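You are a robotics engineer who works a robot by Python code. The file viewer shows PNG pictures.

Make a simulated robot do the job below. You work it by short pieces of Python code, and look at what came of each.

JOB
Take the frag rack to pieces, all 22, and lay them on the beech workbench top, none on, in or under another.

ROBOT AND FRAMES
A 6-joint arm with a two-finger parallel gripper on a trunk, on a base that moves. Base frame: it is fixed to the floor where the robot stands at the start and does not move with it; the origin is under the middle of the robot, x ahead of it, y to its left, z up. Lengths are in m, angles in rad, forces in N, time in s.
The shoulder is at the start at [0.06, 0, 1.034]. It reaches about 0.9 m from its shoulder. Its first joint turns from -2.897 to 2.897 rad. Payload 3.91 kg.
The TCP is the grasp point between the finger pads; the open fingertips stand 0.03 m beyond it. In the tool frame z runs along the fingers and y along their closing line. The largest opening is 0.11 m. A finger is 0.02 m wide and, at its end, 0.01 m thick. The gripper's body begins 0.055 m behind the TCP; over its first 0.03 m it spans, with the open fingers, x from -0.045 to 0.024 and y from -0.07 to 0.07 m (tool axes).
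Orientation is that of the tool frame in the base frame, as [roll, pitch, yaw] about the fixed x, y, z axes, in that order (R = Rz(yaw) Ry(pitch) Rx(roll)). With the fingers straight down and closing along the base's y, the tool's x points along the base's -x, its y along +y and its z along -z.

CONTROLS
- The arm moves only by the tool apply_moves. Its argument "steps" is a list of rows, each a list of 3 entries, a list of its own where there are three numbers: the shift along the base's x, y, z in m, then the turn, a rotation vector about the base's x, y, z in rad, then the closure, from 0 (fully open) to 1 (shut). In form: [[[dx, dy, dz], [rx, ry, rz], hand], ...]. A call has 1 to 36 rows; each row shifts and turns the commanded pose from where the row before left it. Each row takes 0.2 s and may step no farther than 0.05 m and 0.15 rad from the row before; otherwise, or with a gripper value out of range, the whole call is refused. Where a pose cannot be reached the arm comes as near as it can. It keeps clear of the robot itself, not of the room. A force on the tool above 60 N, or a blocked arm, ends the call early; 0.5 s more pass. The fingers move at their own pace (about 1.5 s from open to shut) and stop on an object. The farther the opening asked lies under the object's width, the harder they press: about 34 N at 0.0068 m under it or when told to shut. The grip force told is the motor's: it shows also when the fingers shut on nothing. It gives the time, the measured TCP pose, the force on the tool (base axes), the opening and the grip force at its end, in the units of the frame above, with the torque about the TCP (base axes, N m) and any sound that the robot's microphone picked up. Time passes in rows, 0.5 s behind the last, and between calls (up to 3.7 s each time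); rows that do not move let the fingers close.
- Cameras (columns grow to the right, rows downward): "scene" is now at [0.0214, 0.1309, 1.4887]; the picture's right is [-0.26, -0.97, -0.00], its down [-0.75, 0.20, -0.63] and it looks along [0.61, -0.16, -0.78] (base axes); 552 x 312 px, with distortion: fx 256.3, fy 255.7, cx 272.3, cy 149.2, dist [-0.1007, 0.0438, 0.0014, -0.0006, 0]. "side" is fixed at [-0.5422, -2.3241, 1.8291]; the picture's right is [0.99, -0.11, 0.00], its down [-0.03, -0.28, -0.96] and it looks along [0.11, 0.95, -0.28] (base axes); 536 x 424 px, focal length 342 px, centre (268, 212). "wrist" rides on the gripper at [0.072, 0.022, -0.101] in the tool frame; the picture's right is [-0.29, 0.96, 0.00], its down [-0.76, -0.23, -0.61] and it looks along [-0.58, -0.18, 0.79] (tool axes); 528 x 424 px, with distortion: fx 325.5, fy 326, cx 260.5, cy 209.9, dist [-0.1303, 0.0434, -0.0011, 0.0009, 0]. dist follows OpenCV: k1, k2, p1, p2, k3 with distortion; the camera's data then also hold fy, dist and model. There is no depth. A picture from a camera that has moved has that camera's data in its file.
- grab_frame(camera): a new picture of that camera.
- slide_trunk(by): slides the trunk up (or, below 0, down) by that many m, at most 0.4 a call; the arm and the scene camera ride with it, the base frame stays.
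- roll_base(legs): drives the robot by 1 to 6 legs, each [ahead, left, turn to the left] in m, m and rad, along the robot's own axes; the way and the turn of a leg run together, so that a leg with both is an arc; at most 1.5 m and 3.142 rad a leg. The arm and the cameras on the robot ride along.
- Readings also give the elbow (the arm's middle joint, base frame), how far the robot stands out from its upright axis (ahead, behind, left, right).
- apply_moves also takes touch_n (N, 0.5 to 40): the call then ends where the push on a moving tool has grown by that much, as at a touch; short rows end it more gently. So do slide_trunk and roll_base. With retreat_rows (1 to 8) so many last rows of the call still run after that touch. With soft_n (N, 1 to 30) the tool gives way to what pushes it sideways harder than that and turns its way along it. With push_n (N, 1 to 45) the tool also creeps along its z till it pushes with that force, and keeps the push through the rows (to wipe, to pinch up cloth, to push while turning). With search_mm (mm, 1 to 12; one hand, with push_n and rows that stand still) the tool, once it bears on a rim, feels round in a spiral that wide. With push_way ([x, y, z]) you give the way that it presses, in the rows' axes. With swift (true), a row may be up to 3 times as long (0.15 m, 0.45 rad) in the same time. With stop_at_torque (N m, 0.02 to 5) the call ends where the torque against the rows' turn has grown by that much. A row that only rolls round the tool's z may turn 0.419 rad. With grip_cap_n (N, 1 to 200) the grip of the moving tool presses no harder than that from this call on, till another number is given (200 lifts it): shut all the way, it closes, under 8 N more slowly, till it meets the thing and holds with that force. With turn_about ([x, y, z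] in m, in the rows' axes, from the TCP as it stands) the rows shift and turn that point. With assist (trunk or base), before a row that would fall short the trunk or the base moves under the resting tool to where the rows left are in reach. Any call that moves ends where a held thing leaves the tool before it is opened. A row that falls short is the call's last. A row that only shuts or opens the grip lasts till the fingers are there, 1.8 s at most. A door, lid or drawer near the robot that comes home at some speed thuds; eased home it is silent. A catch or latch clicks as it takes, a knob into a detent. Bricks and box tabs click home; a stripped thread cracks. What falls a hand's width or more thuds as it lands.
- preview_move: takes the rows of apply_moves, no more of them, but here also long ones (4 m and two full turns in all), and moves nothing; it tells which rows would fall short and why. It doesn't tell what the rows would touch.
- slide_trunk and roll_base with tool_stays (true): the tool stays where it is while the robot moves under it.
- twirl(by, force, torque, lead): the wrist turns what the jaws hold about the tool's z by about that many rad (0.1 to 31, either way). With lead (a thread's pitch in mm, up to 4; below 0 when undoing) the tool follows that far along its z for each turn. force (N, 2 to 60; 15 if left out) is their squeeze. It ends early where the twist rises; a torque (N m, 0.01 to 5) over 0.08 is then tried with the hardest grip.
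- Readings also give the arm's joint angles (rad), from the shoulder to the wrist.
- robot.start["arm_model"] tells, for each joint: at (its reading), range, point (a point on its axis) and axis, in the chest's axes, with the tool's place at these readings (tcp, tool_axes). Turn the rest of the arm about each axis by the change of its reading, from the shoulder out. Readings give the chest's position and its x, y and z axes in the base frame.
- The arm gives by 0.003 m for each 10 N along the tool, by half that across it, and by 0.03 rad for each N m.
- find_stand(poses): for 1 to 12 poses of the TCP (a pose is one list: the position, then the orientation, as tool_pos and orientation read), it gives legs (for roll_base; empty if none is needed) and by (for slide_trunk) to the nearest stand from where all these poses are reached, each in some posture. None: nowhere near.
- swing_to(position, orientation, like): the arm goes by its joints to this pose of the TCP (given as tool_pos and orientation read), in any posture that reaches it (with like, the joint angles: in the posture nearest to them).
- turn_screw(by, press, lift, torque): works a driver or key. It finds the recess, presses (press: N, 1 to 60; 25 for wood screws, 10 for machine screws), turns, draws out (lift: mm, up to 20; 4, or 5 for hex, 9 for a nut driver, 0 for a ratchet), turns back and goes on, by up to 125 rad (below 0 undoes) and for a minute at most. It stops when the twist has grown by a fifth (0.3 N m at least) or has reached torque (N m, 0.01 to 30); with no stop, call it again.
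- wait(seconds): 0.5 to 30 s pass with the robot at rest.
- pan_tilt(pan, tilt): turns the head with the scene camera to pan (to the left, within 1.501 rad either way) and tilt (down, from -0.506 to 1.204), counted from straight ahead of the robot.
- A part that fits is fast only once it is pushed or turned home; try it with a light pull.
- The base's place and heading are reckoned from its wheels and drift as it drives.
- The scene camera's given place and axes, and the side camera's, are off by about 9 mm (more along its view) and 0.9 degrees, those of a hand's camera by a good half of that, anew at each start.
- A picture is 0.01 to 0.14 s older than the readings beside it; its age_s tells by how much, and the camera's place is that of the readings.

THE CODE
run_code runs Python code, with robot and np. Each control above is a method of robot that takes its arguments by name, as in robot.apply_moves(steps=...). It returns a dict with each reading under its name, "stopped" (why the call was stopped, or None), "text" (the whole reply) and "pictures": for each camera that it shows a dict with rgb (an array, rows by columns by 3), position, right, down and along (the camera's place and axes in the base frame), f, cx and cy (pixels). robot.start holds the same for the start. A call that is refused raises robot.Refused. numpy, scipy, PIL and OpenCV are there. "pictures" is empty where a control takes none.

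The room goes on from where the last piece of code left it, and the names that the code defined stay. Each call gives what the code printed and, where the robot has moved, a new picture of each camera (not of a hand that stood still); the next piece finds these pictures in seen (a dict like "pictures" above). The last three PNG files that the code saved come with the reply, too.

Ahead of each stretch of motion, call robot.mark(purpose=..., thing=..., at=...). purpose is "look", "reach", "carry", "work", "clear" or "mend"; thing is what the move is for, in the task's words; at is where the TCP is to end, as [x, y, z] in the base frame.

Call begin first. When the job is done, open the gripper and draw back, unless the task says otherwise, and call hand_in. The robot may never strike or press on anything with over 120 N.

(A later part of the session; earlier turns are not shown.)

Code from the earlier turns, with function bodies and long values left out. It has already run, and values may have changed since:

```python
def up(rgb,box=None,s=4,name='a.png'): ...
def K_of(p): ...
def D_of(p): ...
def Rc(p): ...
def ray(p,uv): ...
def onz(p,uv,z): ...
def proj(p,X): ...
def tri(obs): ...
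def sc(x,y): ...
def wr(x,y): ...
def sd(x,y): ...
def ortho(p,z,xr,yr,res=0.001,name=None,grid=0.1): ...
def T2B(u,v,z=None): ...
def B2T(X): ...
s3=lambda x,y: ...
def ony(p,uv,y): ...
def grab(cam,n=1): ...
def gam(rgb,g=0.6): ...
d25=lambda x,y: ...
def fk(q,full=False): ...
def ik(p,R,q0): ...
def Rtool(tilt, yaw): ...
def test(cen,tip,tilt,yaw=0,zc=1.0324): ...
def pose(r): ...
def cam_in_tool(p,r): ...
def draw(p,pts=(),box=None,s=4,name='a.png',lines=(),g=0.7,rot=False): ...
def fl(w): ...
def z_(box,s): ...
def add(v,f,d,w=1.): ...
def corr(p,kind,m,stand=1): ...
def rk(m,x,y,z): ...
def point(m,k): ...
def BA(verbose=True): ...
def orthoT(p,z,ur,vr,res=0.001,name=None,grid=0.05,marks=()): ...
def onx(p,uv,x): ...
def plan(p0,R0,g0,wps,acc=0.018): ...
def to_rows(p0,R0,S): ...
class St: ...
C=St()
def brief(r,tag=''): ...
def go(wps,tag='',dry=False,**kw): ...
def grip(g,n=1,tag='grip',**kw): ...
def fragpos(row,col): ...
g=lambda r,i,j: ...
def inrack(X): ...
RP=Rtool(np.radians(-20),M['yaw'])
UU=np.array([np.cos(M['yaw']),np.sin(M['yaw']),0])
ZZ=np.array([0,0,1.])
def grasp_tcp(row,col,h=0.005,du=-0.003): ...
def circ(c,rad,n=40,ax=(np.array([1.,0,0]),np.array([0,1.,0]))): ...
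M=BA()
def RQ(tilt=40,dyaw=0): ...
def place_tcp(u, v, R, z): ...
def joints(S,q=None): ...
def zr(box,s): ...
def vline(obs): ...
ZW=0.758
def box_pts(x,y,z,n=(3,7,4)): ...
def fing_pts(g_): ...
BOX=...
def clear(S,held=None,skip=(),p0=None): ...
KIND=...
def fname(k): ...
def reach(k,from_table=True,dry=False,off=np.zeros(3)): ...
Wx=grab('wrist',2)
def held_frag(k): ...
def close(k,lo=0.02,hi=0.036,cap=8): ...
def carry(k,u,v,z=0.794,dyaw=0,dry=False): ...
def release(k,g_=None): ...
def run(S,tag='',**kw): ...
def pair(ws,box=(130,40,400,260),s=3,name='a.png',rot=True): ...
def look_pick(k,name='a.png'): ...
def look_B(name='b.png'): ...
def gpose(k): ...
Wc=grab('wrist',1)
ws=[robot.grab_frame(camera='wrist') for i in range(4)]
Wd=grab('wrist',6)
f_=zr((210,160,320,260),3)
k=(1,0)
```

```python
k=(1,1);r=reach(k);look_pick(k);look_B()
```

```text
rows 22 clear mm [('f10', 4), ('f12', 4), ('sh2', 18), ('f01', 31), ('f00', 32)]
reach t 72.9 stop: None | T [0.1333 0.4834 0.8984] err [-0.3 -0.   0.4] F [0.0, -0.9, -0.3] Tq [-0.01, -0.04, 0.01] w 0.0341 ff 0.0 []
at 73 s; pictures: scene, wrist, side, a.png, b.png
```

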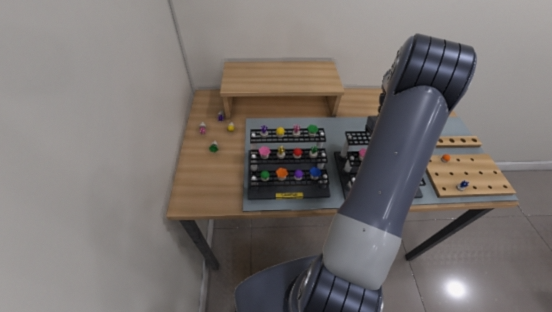

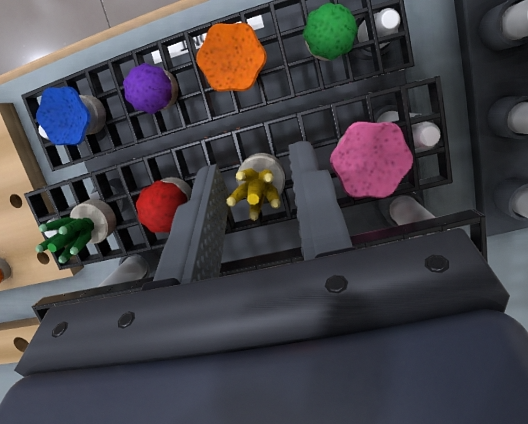

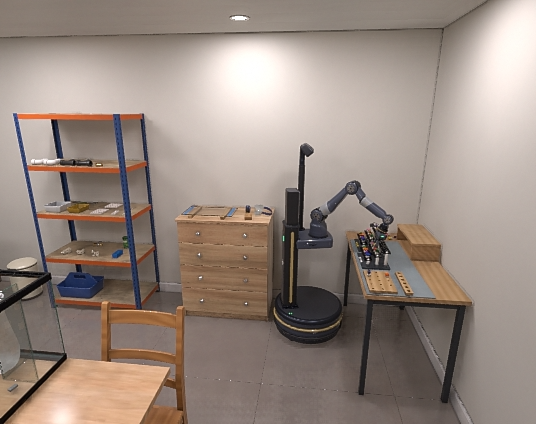

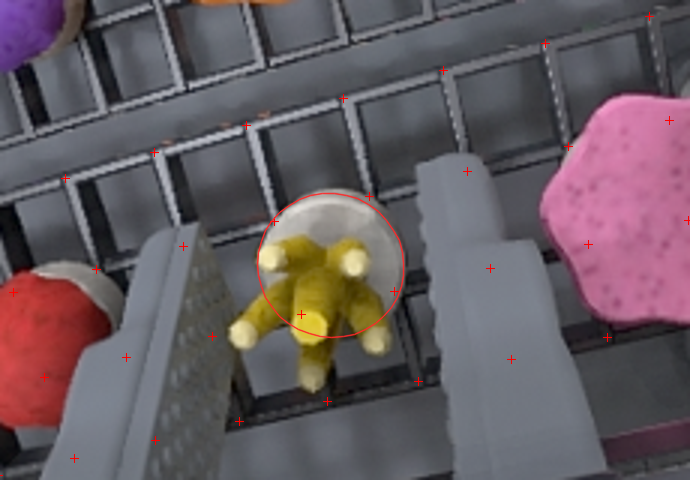

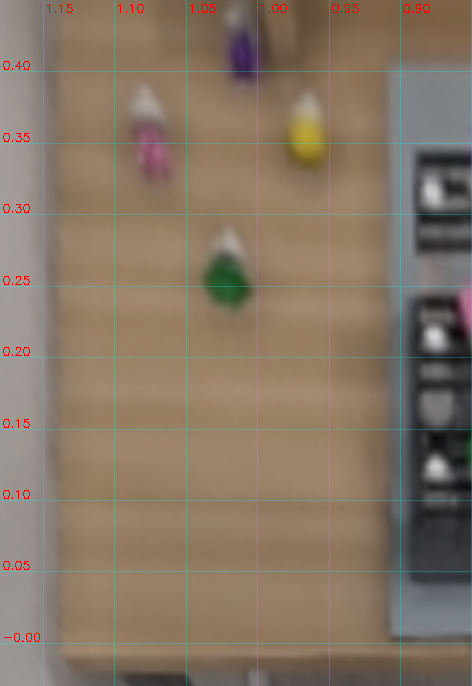

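```python
def laid(n,u0,u1,v,hw=.013,h=.026): BOX[n]=((u0,u1),(v-hw,v+hw),(0,ZW+h))
laid('L20',.39,.45,1.01);laid('L21',.335,.385,.965);laid('L22',.325,.39,1.076);laid('L23',.235,.29,1.021,.017,.034)
def cycle(k,u,v,nxt,dyaw=0,z=None):
    pl=KIND[k]=='plate'
    close(k,*((.026,.038) if pl else (.02,.029)),cap=8 if KIND[k]!='branch' else 10)
    r=carry(k,u,v,z=z or (0.7945 if pl else 0.7935),dyaw=dyaw)
    if r['stopped']: return
    Wa=grab('wrist',1);release(k);Wb=grab('wrist',1);pair([Wa,Wb],s=2,name='c.png')
    if nxt:
        reach(nxt);look_pick(nxt);look_B()
    laid('L%d%d'%k,u-(.027 if KIND[k]=='branch' else .008),u+.046,v,*((.017,.034) if pl else ()))
cycle((1,1),0.255,1.078,(1,0),dyaw=8)
```

```text
close t 74.1 stop: None | T [0.1345 0.4846 0.8999] err [1.2 0.9 1.8] F [0.1, 0.0, 1.4] Tq [-0.02, -0.01, 0.0] w 0.0228 ff 8.8 ['mean force: [-0.05, -0.08, 0.47]']
rows 24 clear mm [('f10', 8), ('f12', 9), ('wallL', 10), ('L23', 13), ('sh2', 18)]
carry t 79.3 stop: None | T [0.254  1.0815 0.7928] err [-0.1  3.6 -0.7] F [-1.8, 1.1, 4.8] Tq [-0.01, -0.05, 0.03] w 0.0228 ff 8.2 []
open t 81.0 stop: None | T [0.2546 1.0787 0.7927] err [-0.2  0.8 -0.8] F [-0.6, -0.1, 0.5] Tq [0.05, 0.0, -0.01] w 0.0325 ff 0.1 ['mean force: [0.22, 0.09, 0.18]']
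rows 21 clear mm [('L23', 9), ('wallL', 10), ('sh2', 20), ('f01', 33), ('f00', 33)]
reach t 86.4 stop: None | T [0.1341 0.5333 0.9028] err [ 0.4 -0.5 -0.7] F [0.1, 0.7, 0.2] Tq [0.01, 0.01, 0.0] w 0.0434 ff 0.0 []
at 86 s; pictures: scene, wrist, side, c.png, a.png, b.png
```

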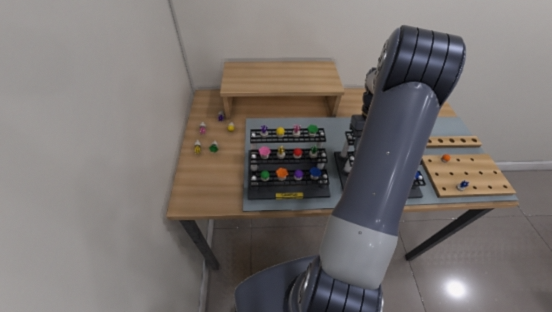

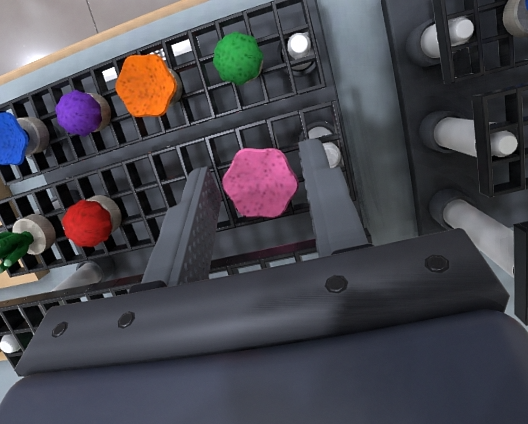

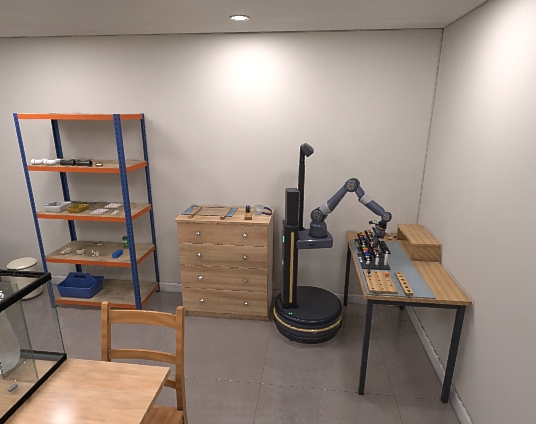

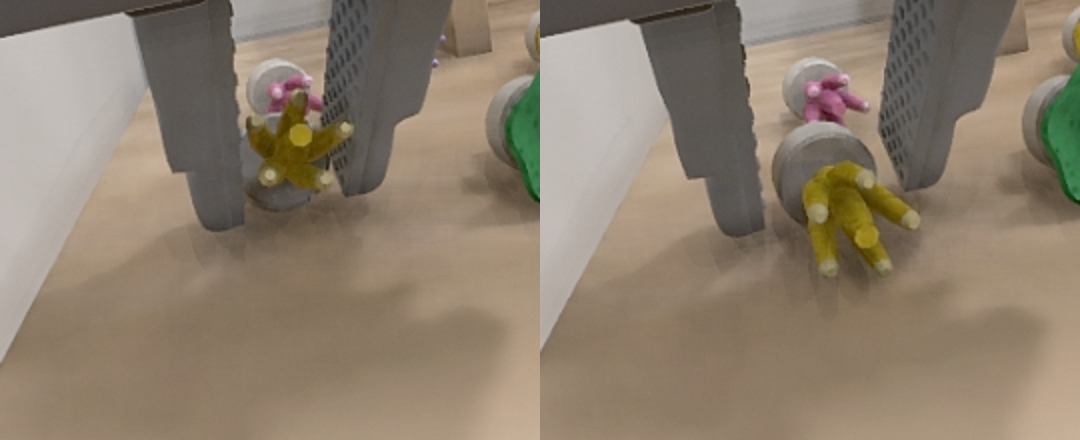

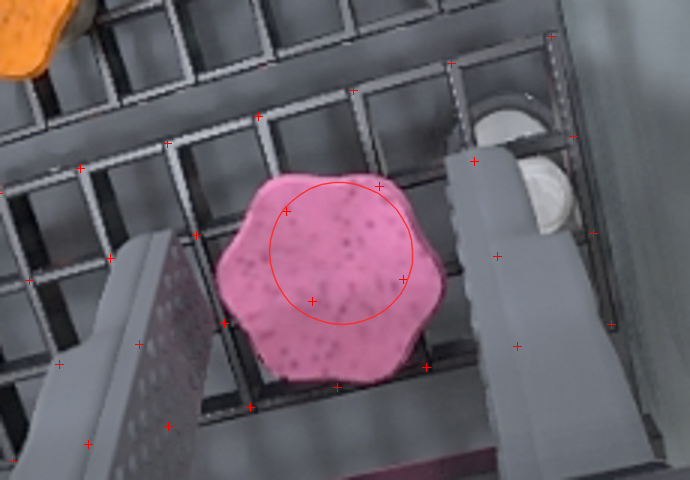

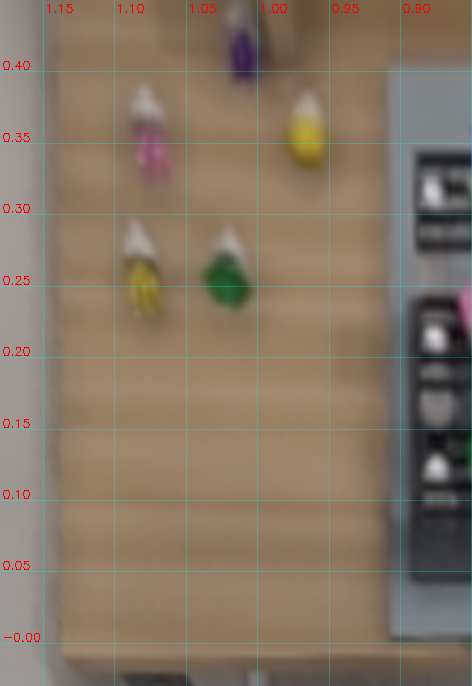

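```python
cycle((1,0),0.32,1.02,(1,2),z=0.7955)
```

```text
close t 87.5 stop: None | T [0.1334 0.5324 0.9027] err [-0.6 -1.1 -0.6] F [0.4, 0.0, 1.1] Tq [0.05, -0.03, 0.0] w 0.0319 ff 8.1 ['mean force: [-0.06, 0.14, 0.07]']
rows 22 clear mm [('L20', 14), ('L23', 15), ('sh2', 18), ('L21', 20), ('L22', 20)]
carry t 92.4 stop: None | T [0.3229 1.02   0.7945] err [ 2.8 -0.7 -1. ] F [-0.6, 0.9, 1.0] Tq [-0.01, -0.04, -0.01] w 0.0319 ff 8.1 []
open t 93.9 stop: None | T [0.3223 1.0202 0.7941] err [ 1.8 -0.2 -1.2] F [-0.4, -0.2, -0.3] Tq [-0.01, -0.01, -0.02] w 0.0419 ff 0.1 ['mean force: [0.26, 0.01, -0.08]']
rows 23 clear mm [('f13', 4), ('L21', 11), ('L22', 11), ('sh2', 18), ('L11', 19)]
reach t 99.7 stop: None | T [0.1326 0.4337 0.8979] err [-0.9  0.6 -0.1] F [0.6, 0.0, 0.0] Tq [0.04, 0.0, -0.05] w 0.0345 ff 0.1 []
at 100 s; pictures: scene, wrist, side, c.png, a.png, b.png
```

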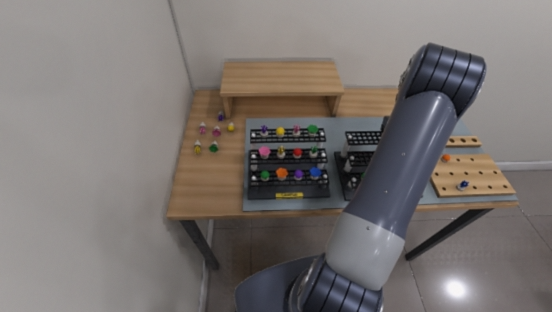

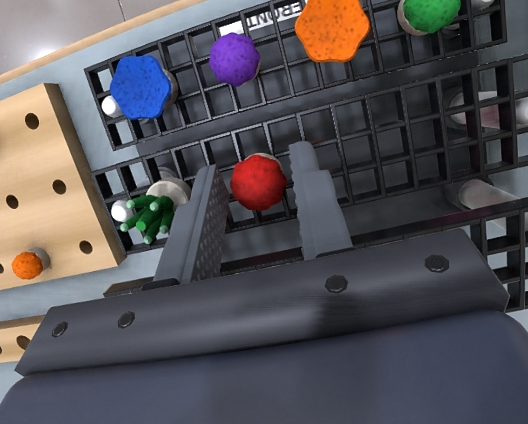

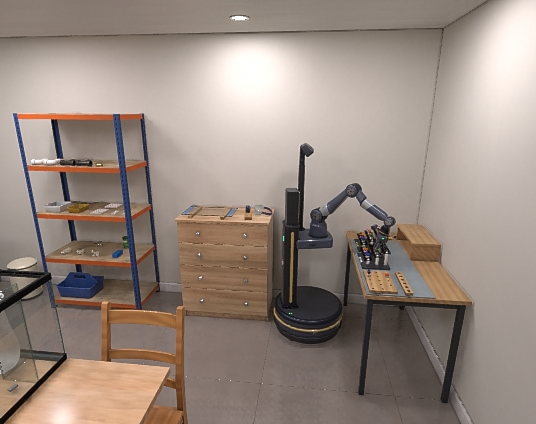

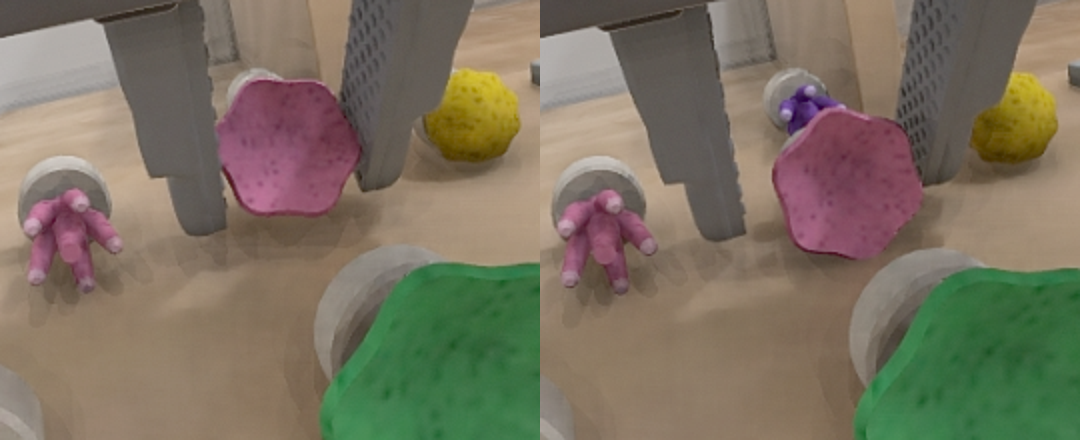

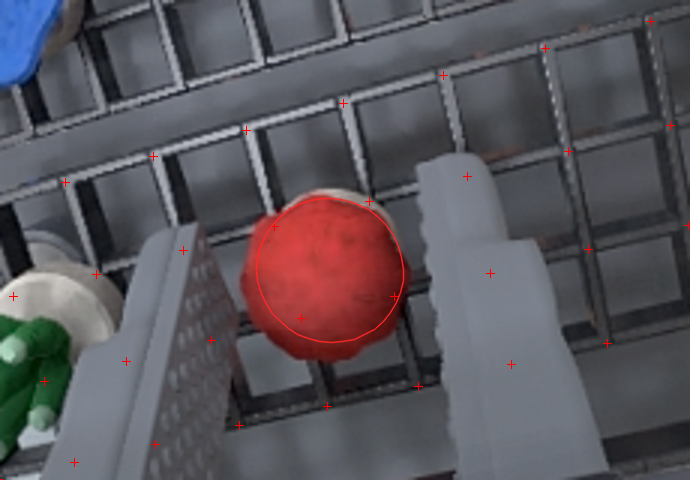

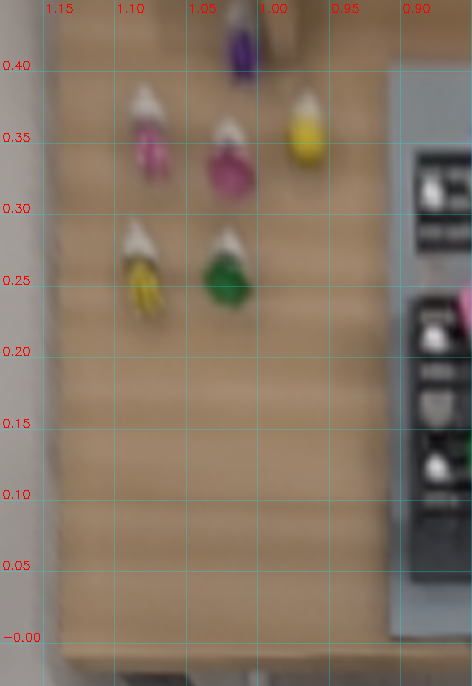

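```python
def gpose(k): return grasp_tcp(*k,h=0.0100+(0.0055 if KIND[k]=='plate' else (0.001 if k[1] in(0,3) else 0)),du=-0.004)
def reach(k,from_table=True,dry=False,off=np.zeros(3)):
    t=gpose(k)+off;g_=0.043 if KIND[k]=='plate' else (0.032 if k[1] in(0,3) else 0.0335)
    cu=B2T(C.p);tu=B2T(t);zt=1.005 if max(cu[0],tu[0])>0.14 else 0.995
    wp=[]
    if from_table: wp.append(dict(p=C.p+.035*ZZ,v=.025,b=.02))
    wp+=[dict(p=T2B(cu[0]-.02,max(min(cu[1],1.0)-.01,.955),zt),R=RQ(30,0),b=.08),dict(p=np.r_[t[:2],zt]+.0*UU,R=RP,g=g_,b=.05),dict(p=t+.03*ZZ,v=.03,b=.01),dict(p=t,v=.012)]
    S=plan(C.p,C.R,C.g,wp);c=clear(S,skip=('f%d%d'%k,'sh%d'%k[0]))
    if dry: return S
    assert c>0.003
    robot.mark(purpose='reach',thing=fname(k),at=[float(x) for x in t])
    return run(S,'reach')
cycle((1,2),0.265,0.96,(1,3),z=0.7945)
```

```text
close t 100.8 stop: None | T [0.1336 0.4342 0.8984] err [0.3 0.7 0.4] F [0.0, -0.3, 0.0] Tq [0.03, 0.01, -0.02] w 0.025 ff 6.6 ['mean force: [0.2, 0.13, 0.25]']
rows 23 clear mm [('sample_sh2', 7), ('f13', 9), ('sample_sh1', 9), ('L23', 18), ('sh2', 18)]
carry t 106.6 stop: None | T [0.2656 0.9603 0.7969] err [0.7 0.1 2.4] F [0.7, -0.5, -0.3] Tq [-0.04, -0.03, 0.01] w 0.025 ff 7.1 []
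open t 107.5 stop: None | T [0.2653 0.9601 0.7968] err [0.2 0.  1.8] F [-0.1, 0.9, -0.1] Tq [-0.01, -0.03, -0.04] w 0.035 ff 0.1 ['mean force: [0.09, 0.09, -0.16]']
rows 23 clear mm [('sample_sh2', 7), ('L23', 12), ('sample_sh1', 14), ('sh2', 18), ('L10', 25)]
reach t 112.6 stop: None | T [0.1316 0.3816 0.8991] err [-2.4 -1.   0.1] F [-0.5, 1.0, 0.3] Tq [-0.01, 0.02, -0.02] w 0.0323 ff 0.0 []
at 113 s; pictures: scene, wrist, side, c.png, a.png, b.png
```

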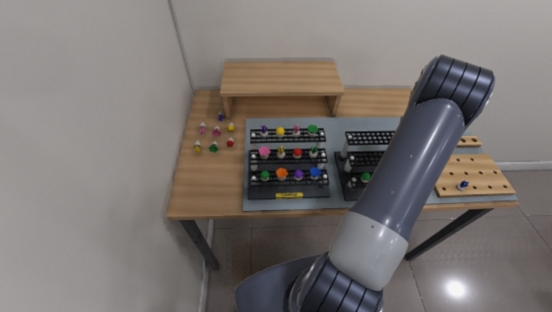

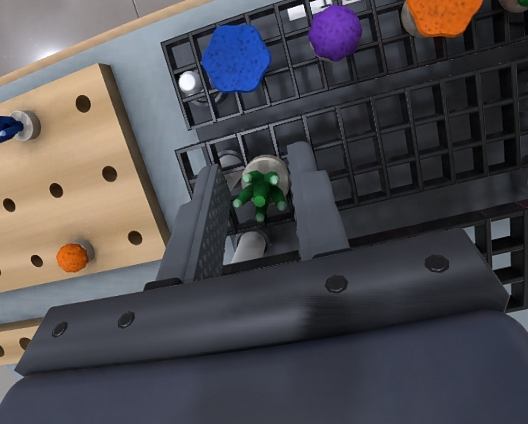

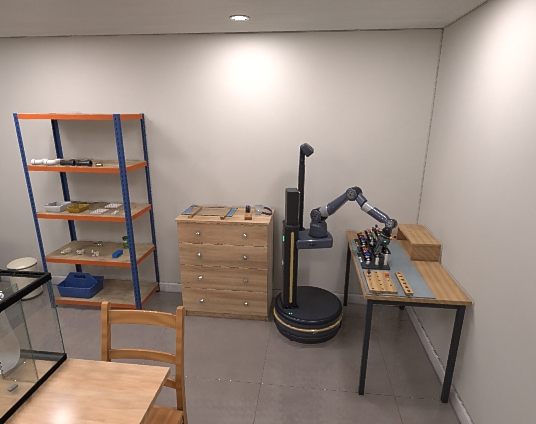

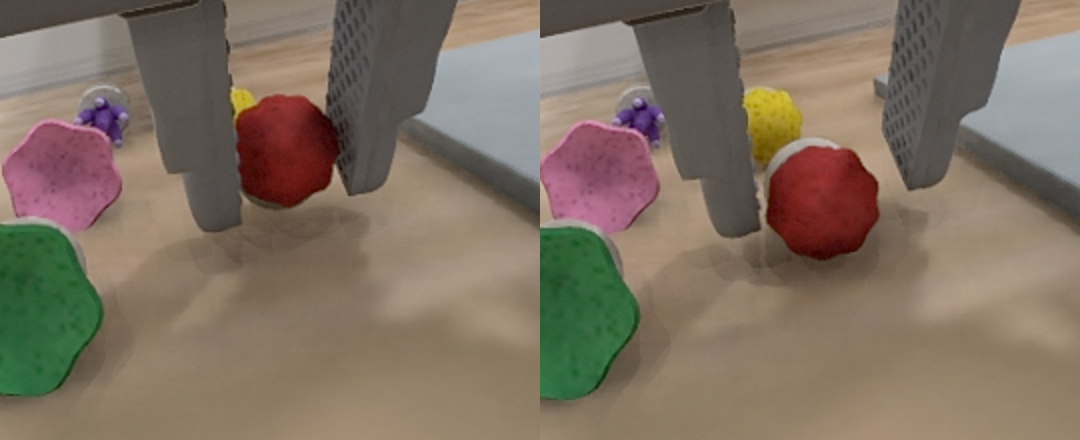

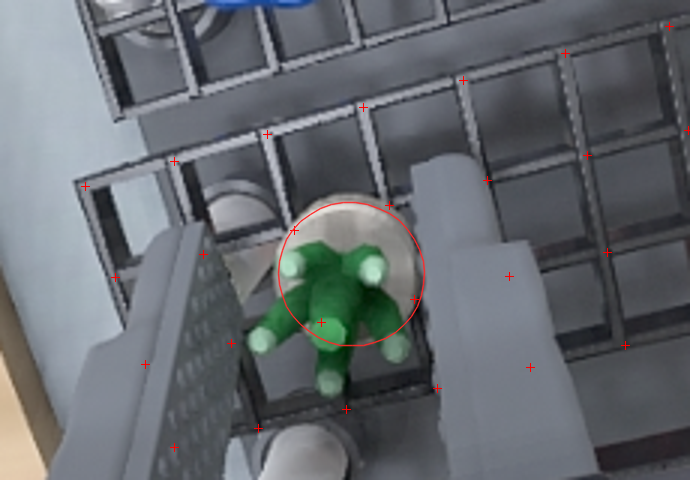

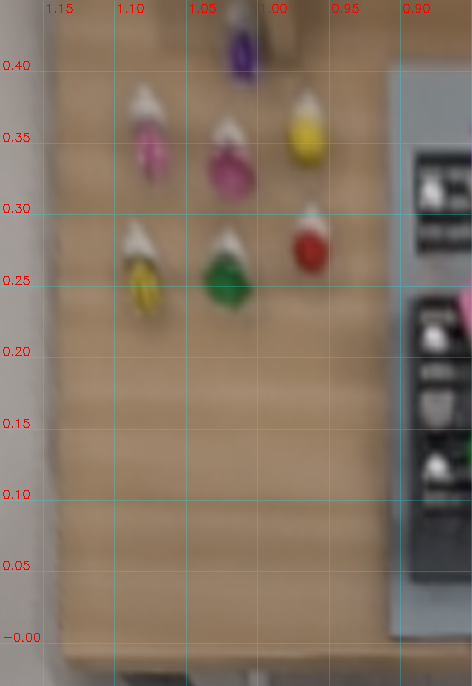

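```python
cycle((1,3),0.162,1.076,(0,0),dyaw=6,z=0.7945)
```

```text
close t 114.1 stop: None | T [0.1327 0.3823 0.8984] err [-0.7 -0.4 -0.6] F [-0.7, 0.4, 0.2] Tq [-0.01, 0.01, 0.01] w 0.0231 ff 7.9 ['mean force: [0.01, 0.06, 0.01]']
rows 26 clear mm [('wallL', 12), ('L11', 15), ('sh2', 18), ('sh0', 30), ('f03', 32)]
carry t 120.4 stop: None | T [0.1629 1.0759 0.7953] err [ 0.8 -0.3  0.8] F [0.3, -0.1, -1.2] Tq [-0.01, -0.03, -0.01] w 0.0231 ff 7.9 []
open t 121.1 stop: None | T [0.1626 1.0762 0.7932] err [ 0.5  0.1 -1.5] F [0.8, -0.3, -0.4] Tq [0.03, 0.0, 0.0] w 0.0326 ff 0.1 ['mean force: [-0.06, -0.25, -0.09]']
rows 22 clear mm [('f01', 5), ('wallL', 12), ('sh1', 18), ('sh2', 30), ('L11', 37)]
reach t 126.6 stop: None | T [0.0724 0.5338 0.8691] err [-0.9  0.4 -0.2] F [0.4, 0.3, -1.1] Tq [0.0, 0.01, 0.01] w 0.0326 ff 0.1 []
at 127 s; pictures: scene, wrist, side, c.png, a.png, b.png
```

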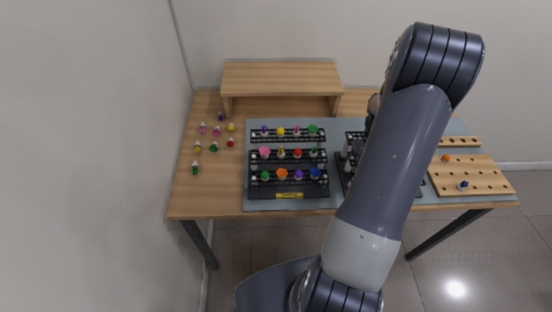

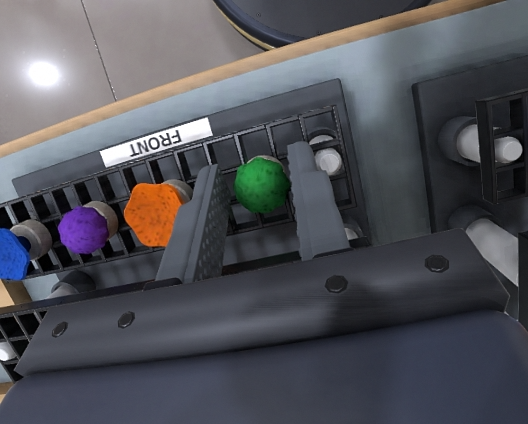

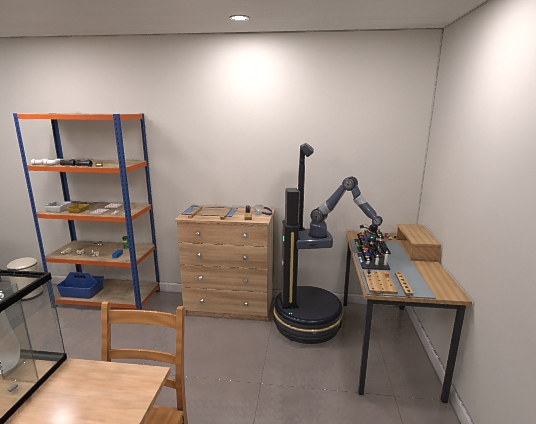

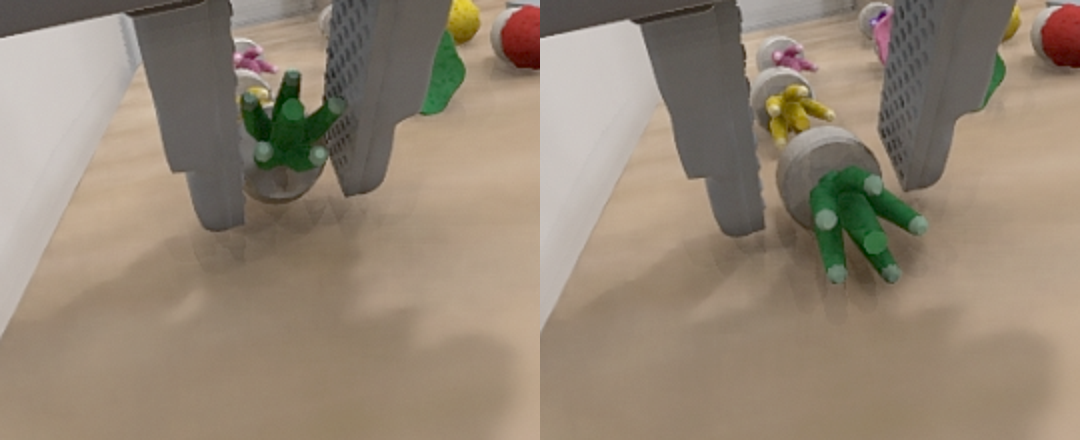

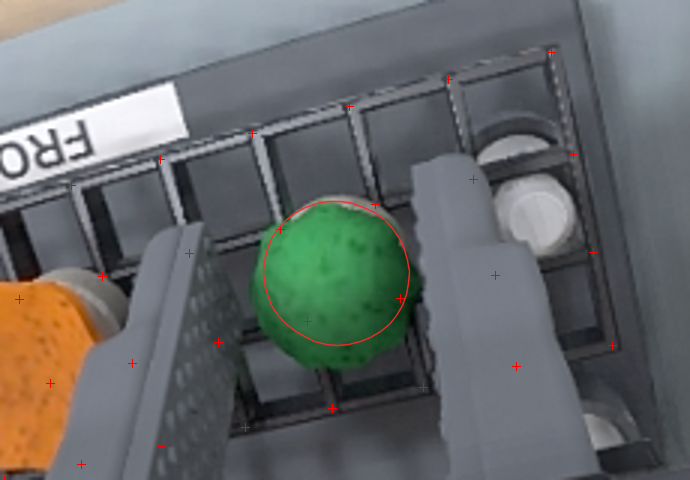

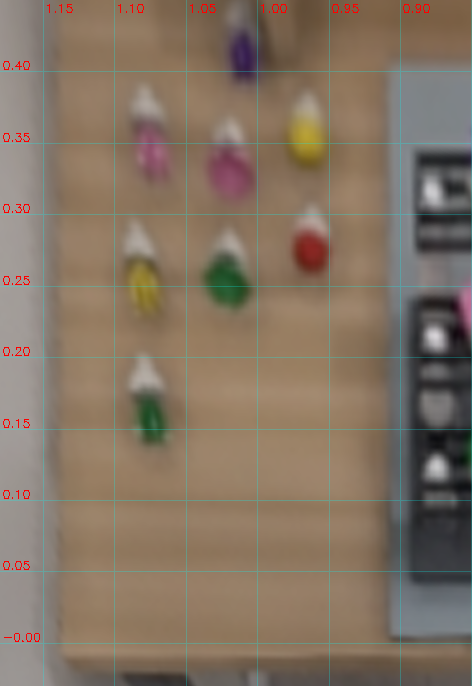

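```python
cycle((0,0),0.193,0.963,(0,2),dyaw=-6,z=0.794)
print(C.r['joint angles'])
```

```text
close t 127.7 stop: None | T [0.0721 0.5336 0.8686] err [-1.   0.2 -0.7] F [0.3, 0.5, -0.4] Tq [0.01, 0.04, -0.01] w 0.0248 ff 9.1 ['mean force: [0.04, 0.1, 0.13]']
rows 22 clear mm [('f01', 9), ('sample_sh2', 11), ('sample_sh1', 12), ('L12', 13), ('sh1', 18)]
carry t 132.5 stop: None | T [0.1942 0.9645 0.7908] err [ 1.6  1.2 -3.2] F [-0.3, 0.1, 1.2] Tq [0.02, -0.03, 0.01] w 0.0248 ff 9.2 []
open t 134.1 stop: None | T [0.194  0.9624 0.7925] err [ 0.6 -1.1 -0.9] F [0.3, 0.1, -0.1] Tq [-0.03, 0.0, 0.0] w 0.0348 ff 0.1 ['mean force: [-0.09, 0.11, 0.31]']
rows 23 clear mm [('f01', 4), ('f03', 4), ('sample_sh2', 11), ('sample_sh1', 13), ('sh1', 18)]
reach t 139.7 stop: None | T [0.0751 0.4339 0.8676] err [ 1.7  0.3 -0.7] F [-0.2, -0.6, 0.9] Tq [0.0, 0.04, -0.03] w 0.0343 ff 0.1 []
[0.841, 0.88, 0.0, 1.347, -0.211, 1.213, -0.503]
at 140 s; pictures: scene, wrist, side, c.png, a.png, b.png
```

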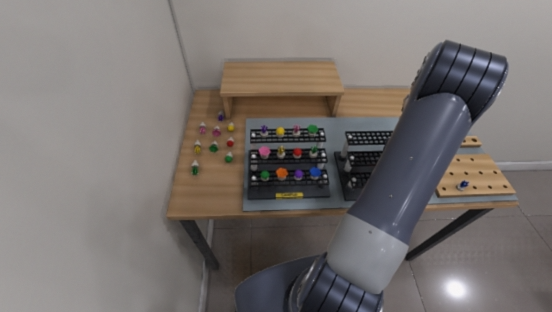

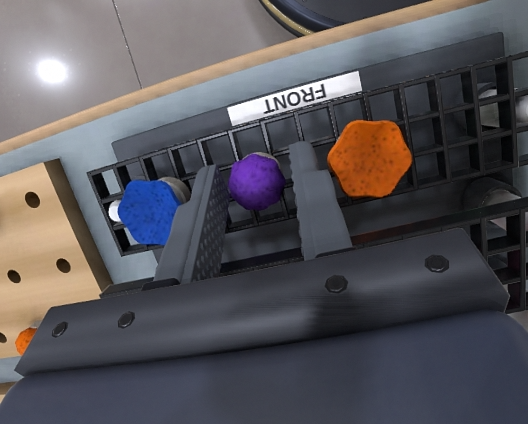

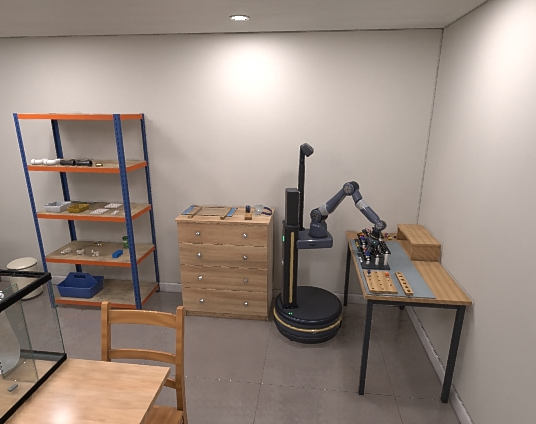

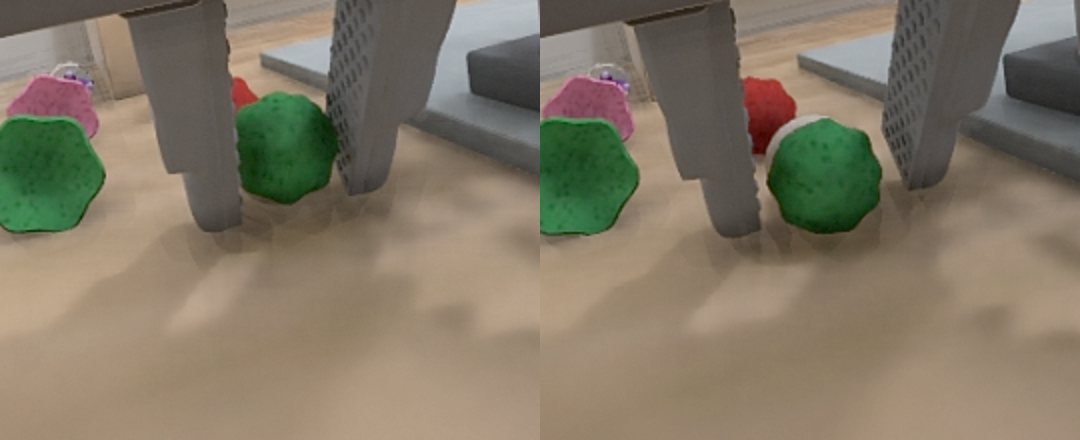

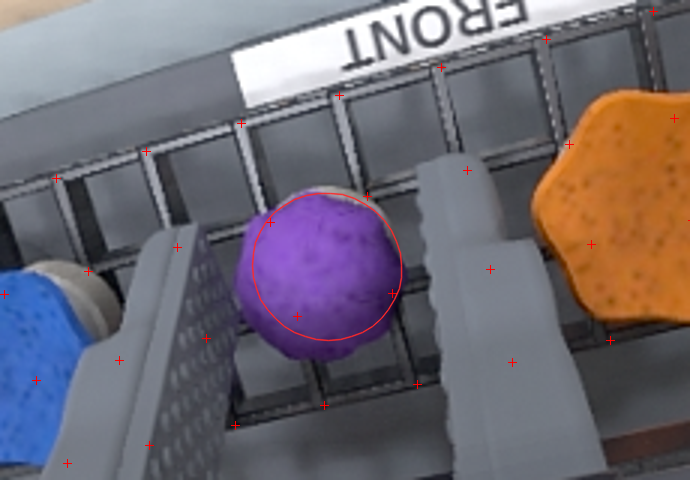

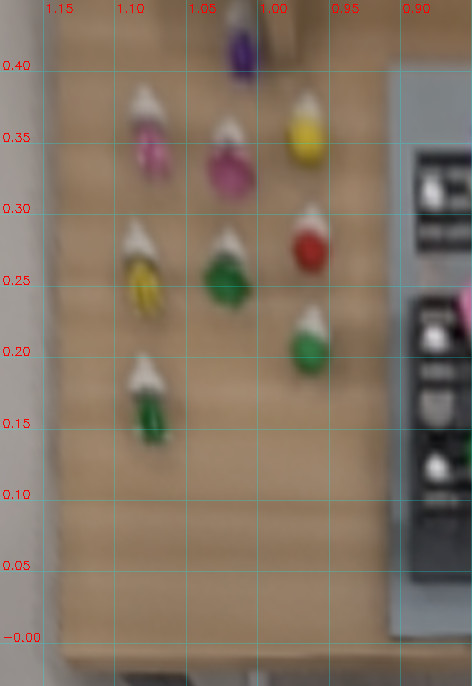

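```python
S=carry((0,2),0.123,0.962,z=.7945,dyaw=-4,dry=True)
tx=robot.preview_move(steps=to_rows(C.p,C.R,S))['text'];print(tx);print(joints(S)[-8:].round(2))
if 'every row is in reach' in tx:
    cycle((0,2),0.123,0.962,(0,1),dyaw=-4,z=0.7945)
```

```text
rows 23 clear mm [('f01', 4), ('f03', 4), ('sample_sh1', 10), ('L00', 11), ('sample_sh0', 12)]
every row is in reach
[[-0.42  0.32  1.87 -0.53  0.65  1.1   0.  ]
 [-0.5   0.43  1.88 -0.79  0.57  1.43  0.  ]
 [-0.52  0.56  1.9  -1.11  0.49  1.78  0.  ]
 [-0.52  0.69  1.91 -1.47  0.48  2.16  0.  ]
 [-0.52  0.8   1.9  -1.71  0.5   2.42  0.  ]
 [-0.52  0.87  1.88 -1.81  0.5   2.53  0.  ]
 [-0.52  0.91  1.87 -1.86  0.51  2.58  0.  ]
 [-0.52  0.93  1.87 -1.88  0.52  2.61  0.  ]]
close t 140.7 stop: None | T [0.0745 0.4345 0.8666] err [ 1.   0.9 -1.6] F [-0.5, 0.4, -0.5] Tq [0.0, -0.01, -0.02] w 0.0249 ff 7.1 ['mean force: [-0.18, -0.06, -0.31]']
rows 23 clear mm [('f01', 8), ('f03', 9), ('sample_sh1', 10), ('L00', 11), ('sample_sh0', 12)]
carry t 146.3 stop: None | T [0.1202 0.9604 0.794 ] err [-3.1 -0.9 -0.5] F [1.0, 0.4, -1.5] Tq [-0.01, -0.01, 0.02] w 0.0249 ff 6.8 []
open t 147.3 stop: None | T [0.1219 0.962  0.7946] err [-0.4  0.5  0.2] F [0.9, 0.5, 0.5] Tq [0.01, 0.06, 0.0] w 0.0347 ff 0.0 ['mean force: [-0.03, -0.15, -0.5]']
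rows 21 clear mm [('sample_sh0', 13), ('sample_sh1', 13), ('sh1', 20), ('sh2', 32), ('L00', 34)]
reach t 152.7 stop: None | T [0.071  0.4838 0.8737] err [-2.3  0.9 -0.1] F [-0.3, 0.4, -0.1] Tq [-0.02, 0.03, 0.0] w 0.0425 ff 0.1 []
at 153 s; pictures: scene, wrist, side, c.png, a.png, b.png
```

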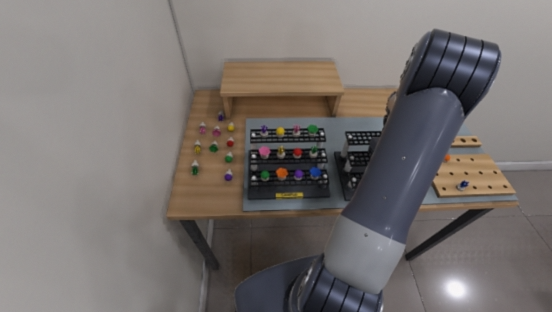

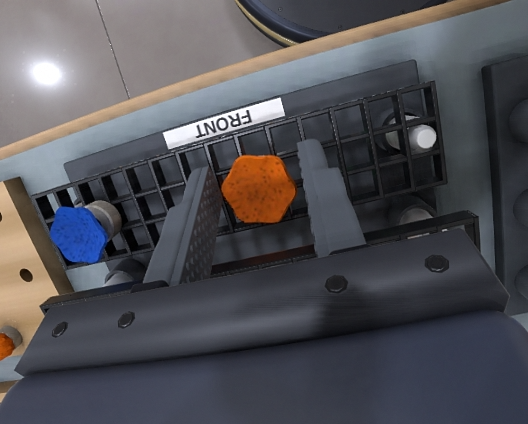

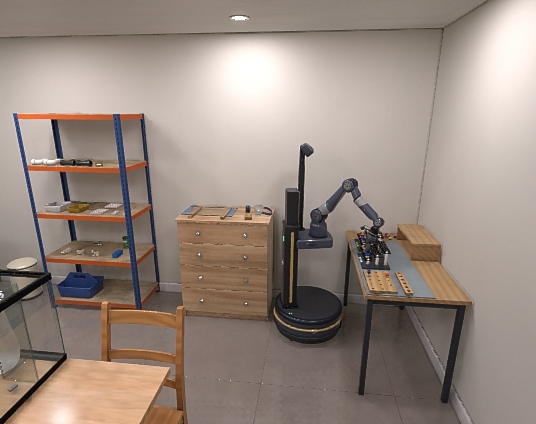

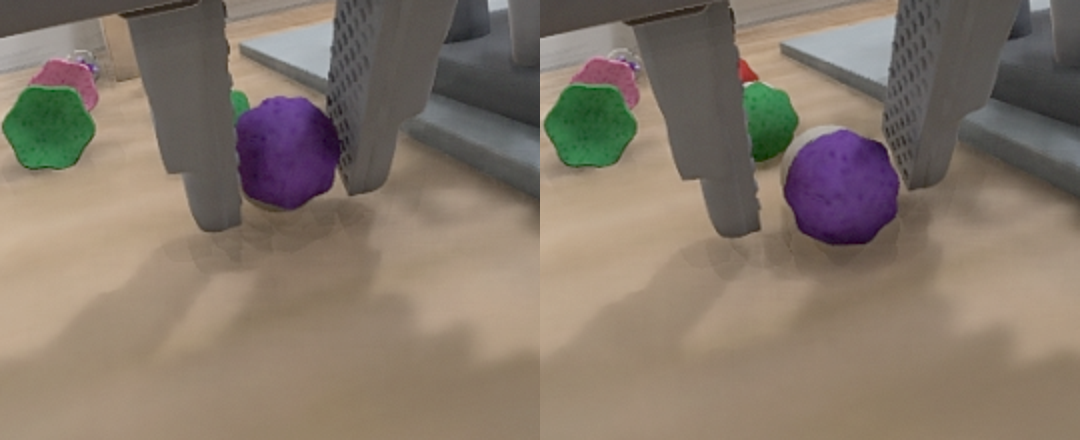

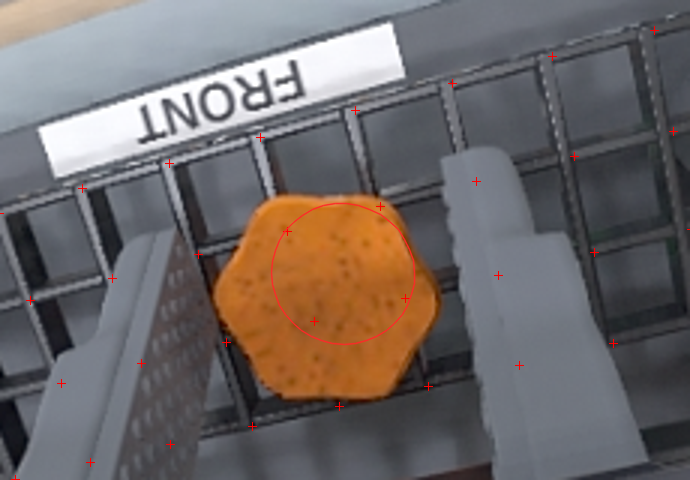

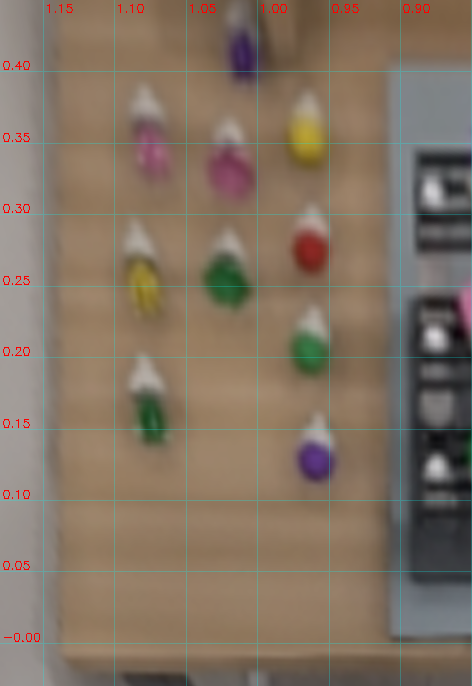

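```python
cycle((0,1),0.17,1.02,(0,3),z=0.7955)
```

```text
close t 153.8 stop: None | T [0.072  0.4837 0.8733] err [-0.9  0.4 -0.5] F [0.1, 0.1, 1.5] Tq [0.04, -0.06, -0.03] w 0.0316 ff 9.7 ['mean force: [0.07, 0.25, -0.01]']
rows 23 clear mm [('L23', 9), ('L13', 17), ('sh1', 18), ('L02', 19), ('L00', 22)]
carry t 159.3 stop: None | T [0.1706 1.021  0.7943] err [ 0.8  0.9 -1.2] F [0.1, 0.3, 0.2] Tq [0.05, -0.01, 0.0] w 0.0316 ff 9.2 []
open t 160.1 stop: None | T [0.1695 1.0223 0.794 ] err [-0.1  2.2 -1.3] F [-0.1, -0.4, -0.2] Tq [-0.03, -0.01, 0.03] w 0.0412 ff 0.1 ['mean force: [0.08, -0.2, 0.04]']
rows 25 clear mm [('L13', 11), ('L00', 13), ('L02', 14), ('sh1', 20), ('sh2', 32)]
reach t 166.2 stop: None | T [0.0737 0.3845 0.8724] err [ 0.4  1.3 -1.4] F [0.6, 0.5, -0.6] Tq [-0.02, 0.0, 0.0] w 0.0424 ff 0.0 []
at 166 s; pictures: scene, wrist, side, c.png, a.png, b.png
```

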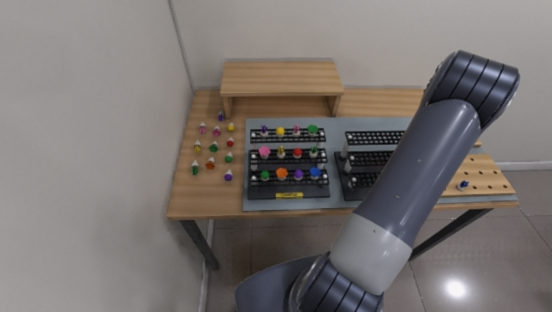

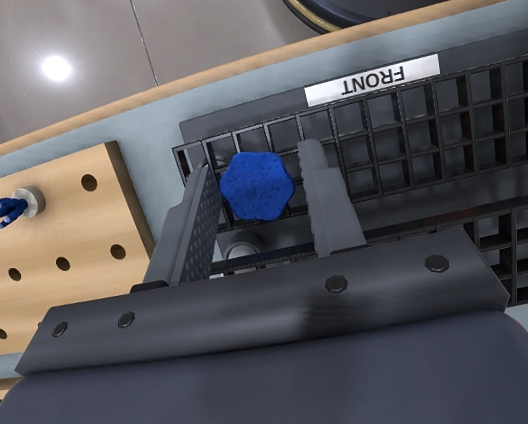

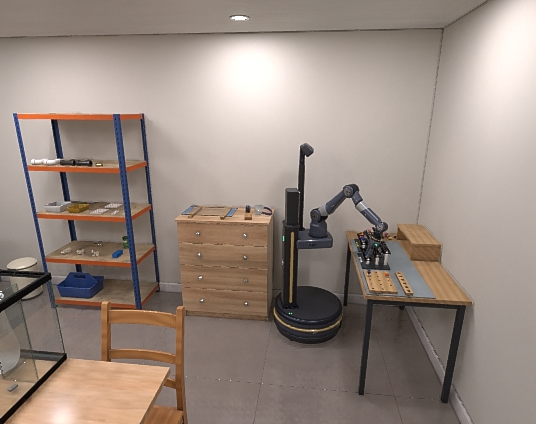

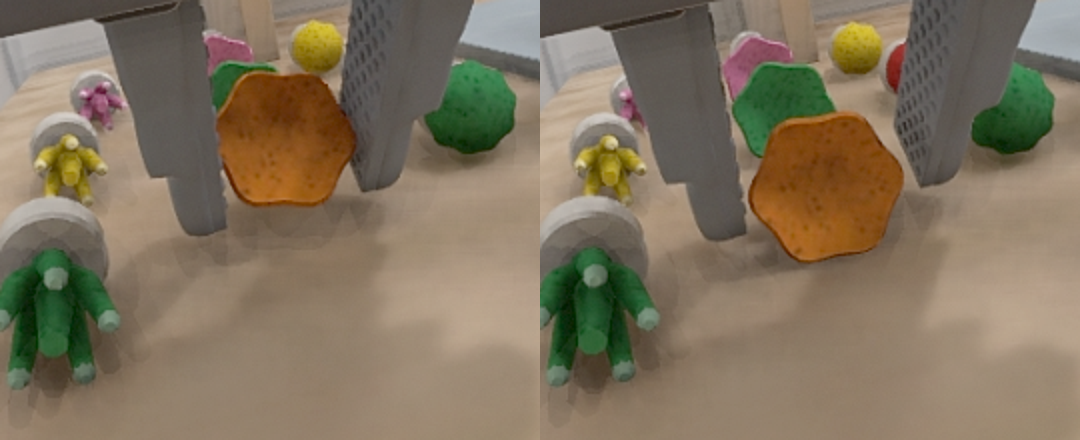

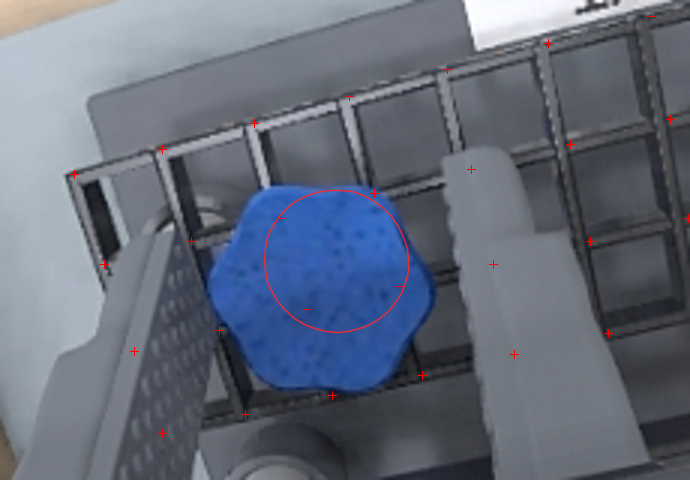

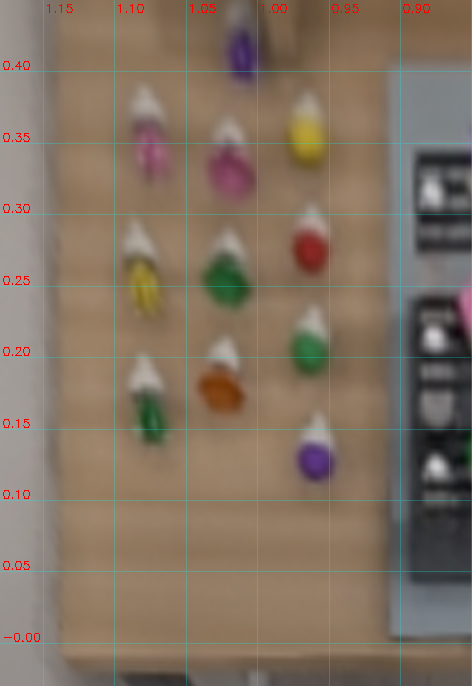

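```python
cycle((0,3),0.097,1.018,None,z=0.7955)
RS=Rtool(0,M['yaw']+np.pi/2)
def shelf_c(row): return rk(M,(row-1)*M['d'],0,M['z0']+row*M['dz'])
t=shelf_c(2)+.0245*ZZ;cu=B2T(C.p)
wp=[dict(p=C.p+.035*ZZ,v=.025,b=.02),dict(p=T2B(cu[0]-.01,1.0,1.0),R=RQ(25,10),b=.08),dict(p=np.r_[t[:2],1.005],R=RS,g=.064,b=.05),dict(p=t+.03*ZZ,v=.03,b=.01),dict(p=t,v=.012)]
S=plan(C.p,C.R,C.g,wp);c=clear(S,skip=('sh2',));tx=robot.preview_move(steps=to_rows(C.p,C.R,S))['text'];print(tx)
assert c>.003 and 'every row is in reach' in tx
robot.mark(purpose='reach',thing='top shelf',at=[float(x) for x in t])
r=run(S,'reach');Wx=grab('wrist',3)
draw(corr(Wx,'w',M),pts=[point(M,('grid',2,i,j)) for i in range(-7,8) for j in(-1.5,-.5,.5,1.5)],box=(60,0,460,280),s=3,name='a.png');look_B()
```

```text
close t 167.4 stop: None | T [0.0737 0.3825 0.873 ] err [-0.  -0.9 -0.5] F [0.0, 0.0, 1.4] Tq [0.02, -0.02, -0.01] w 0.0317 ff 8.5 ['mean force: [0.24, -0.2, 0.38]']
rows 24 clear mm [('L01', 9), ('sh1', 18), ('L02', 21), ('L13', 25), ('sh2', 35)]
carry t 173.3 stop: None | T [0.0981 1.0158 0.7954] err [ 0.5 -2.3 -0.1] F [-0.2, 0.3, 0.7] Tq [-0.01, -0.03, -0.04] w 0.0317 ff 8.5 []
open t 174.1 stop: None | T [0.0977 1.0157 0.7958] err [ 0.  -2.   0.3] F [0.5, 0.1, -0.6] Tq [0.0, 0.02, 0.01] w 0.0413 ff 0.1 ['mean force: [0.13, -0.01, 0.05]']
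rows 22 clear mm [('L03', 2), ('L02', 11), ('L13', 18), ('sh1', 22), ('L01', 37)]
every row is in reach
Traceback (most recent call last):
  File "code48", line 8, in <module>
    assert c>.003 and 'every row is in reach' in tx
           ^^^^^^^^^^^^^^^^^^^^^^^^^^^^^^^^^^^^^^^^
AssertionError
at 174 s; pictures: scene, wrist, side, c.png
```

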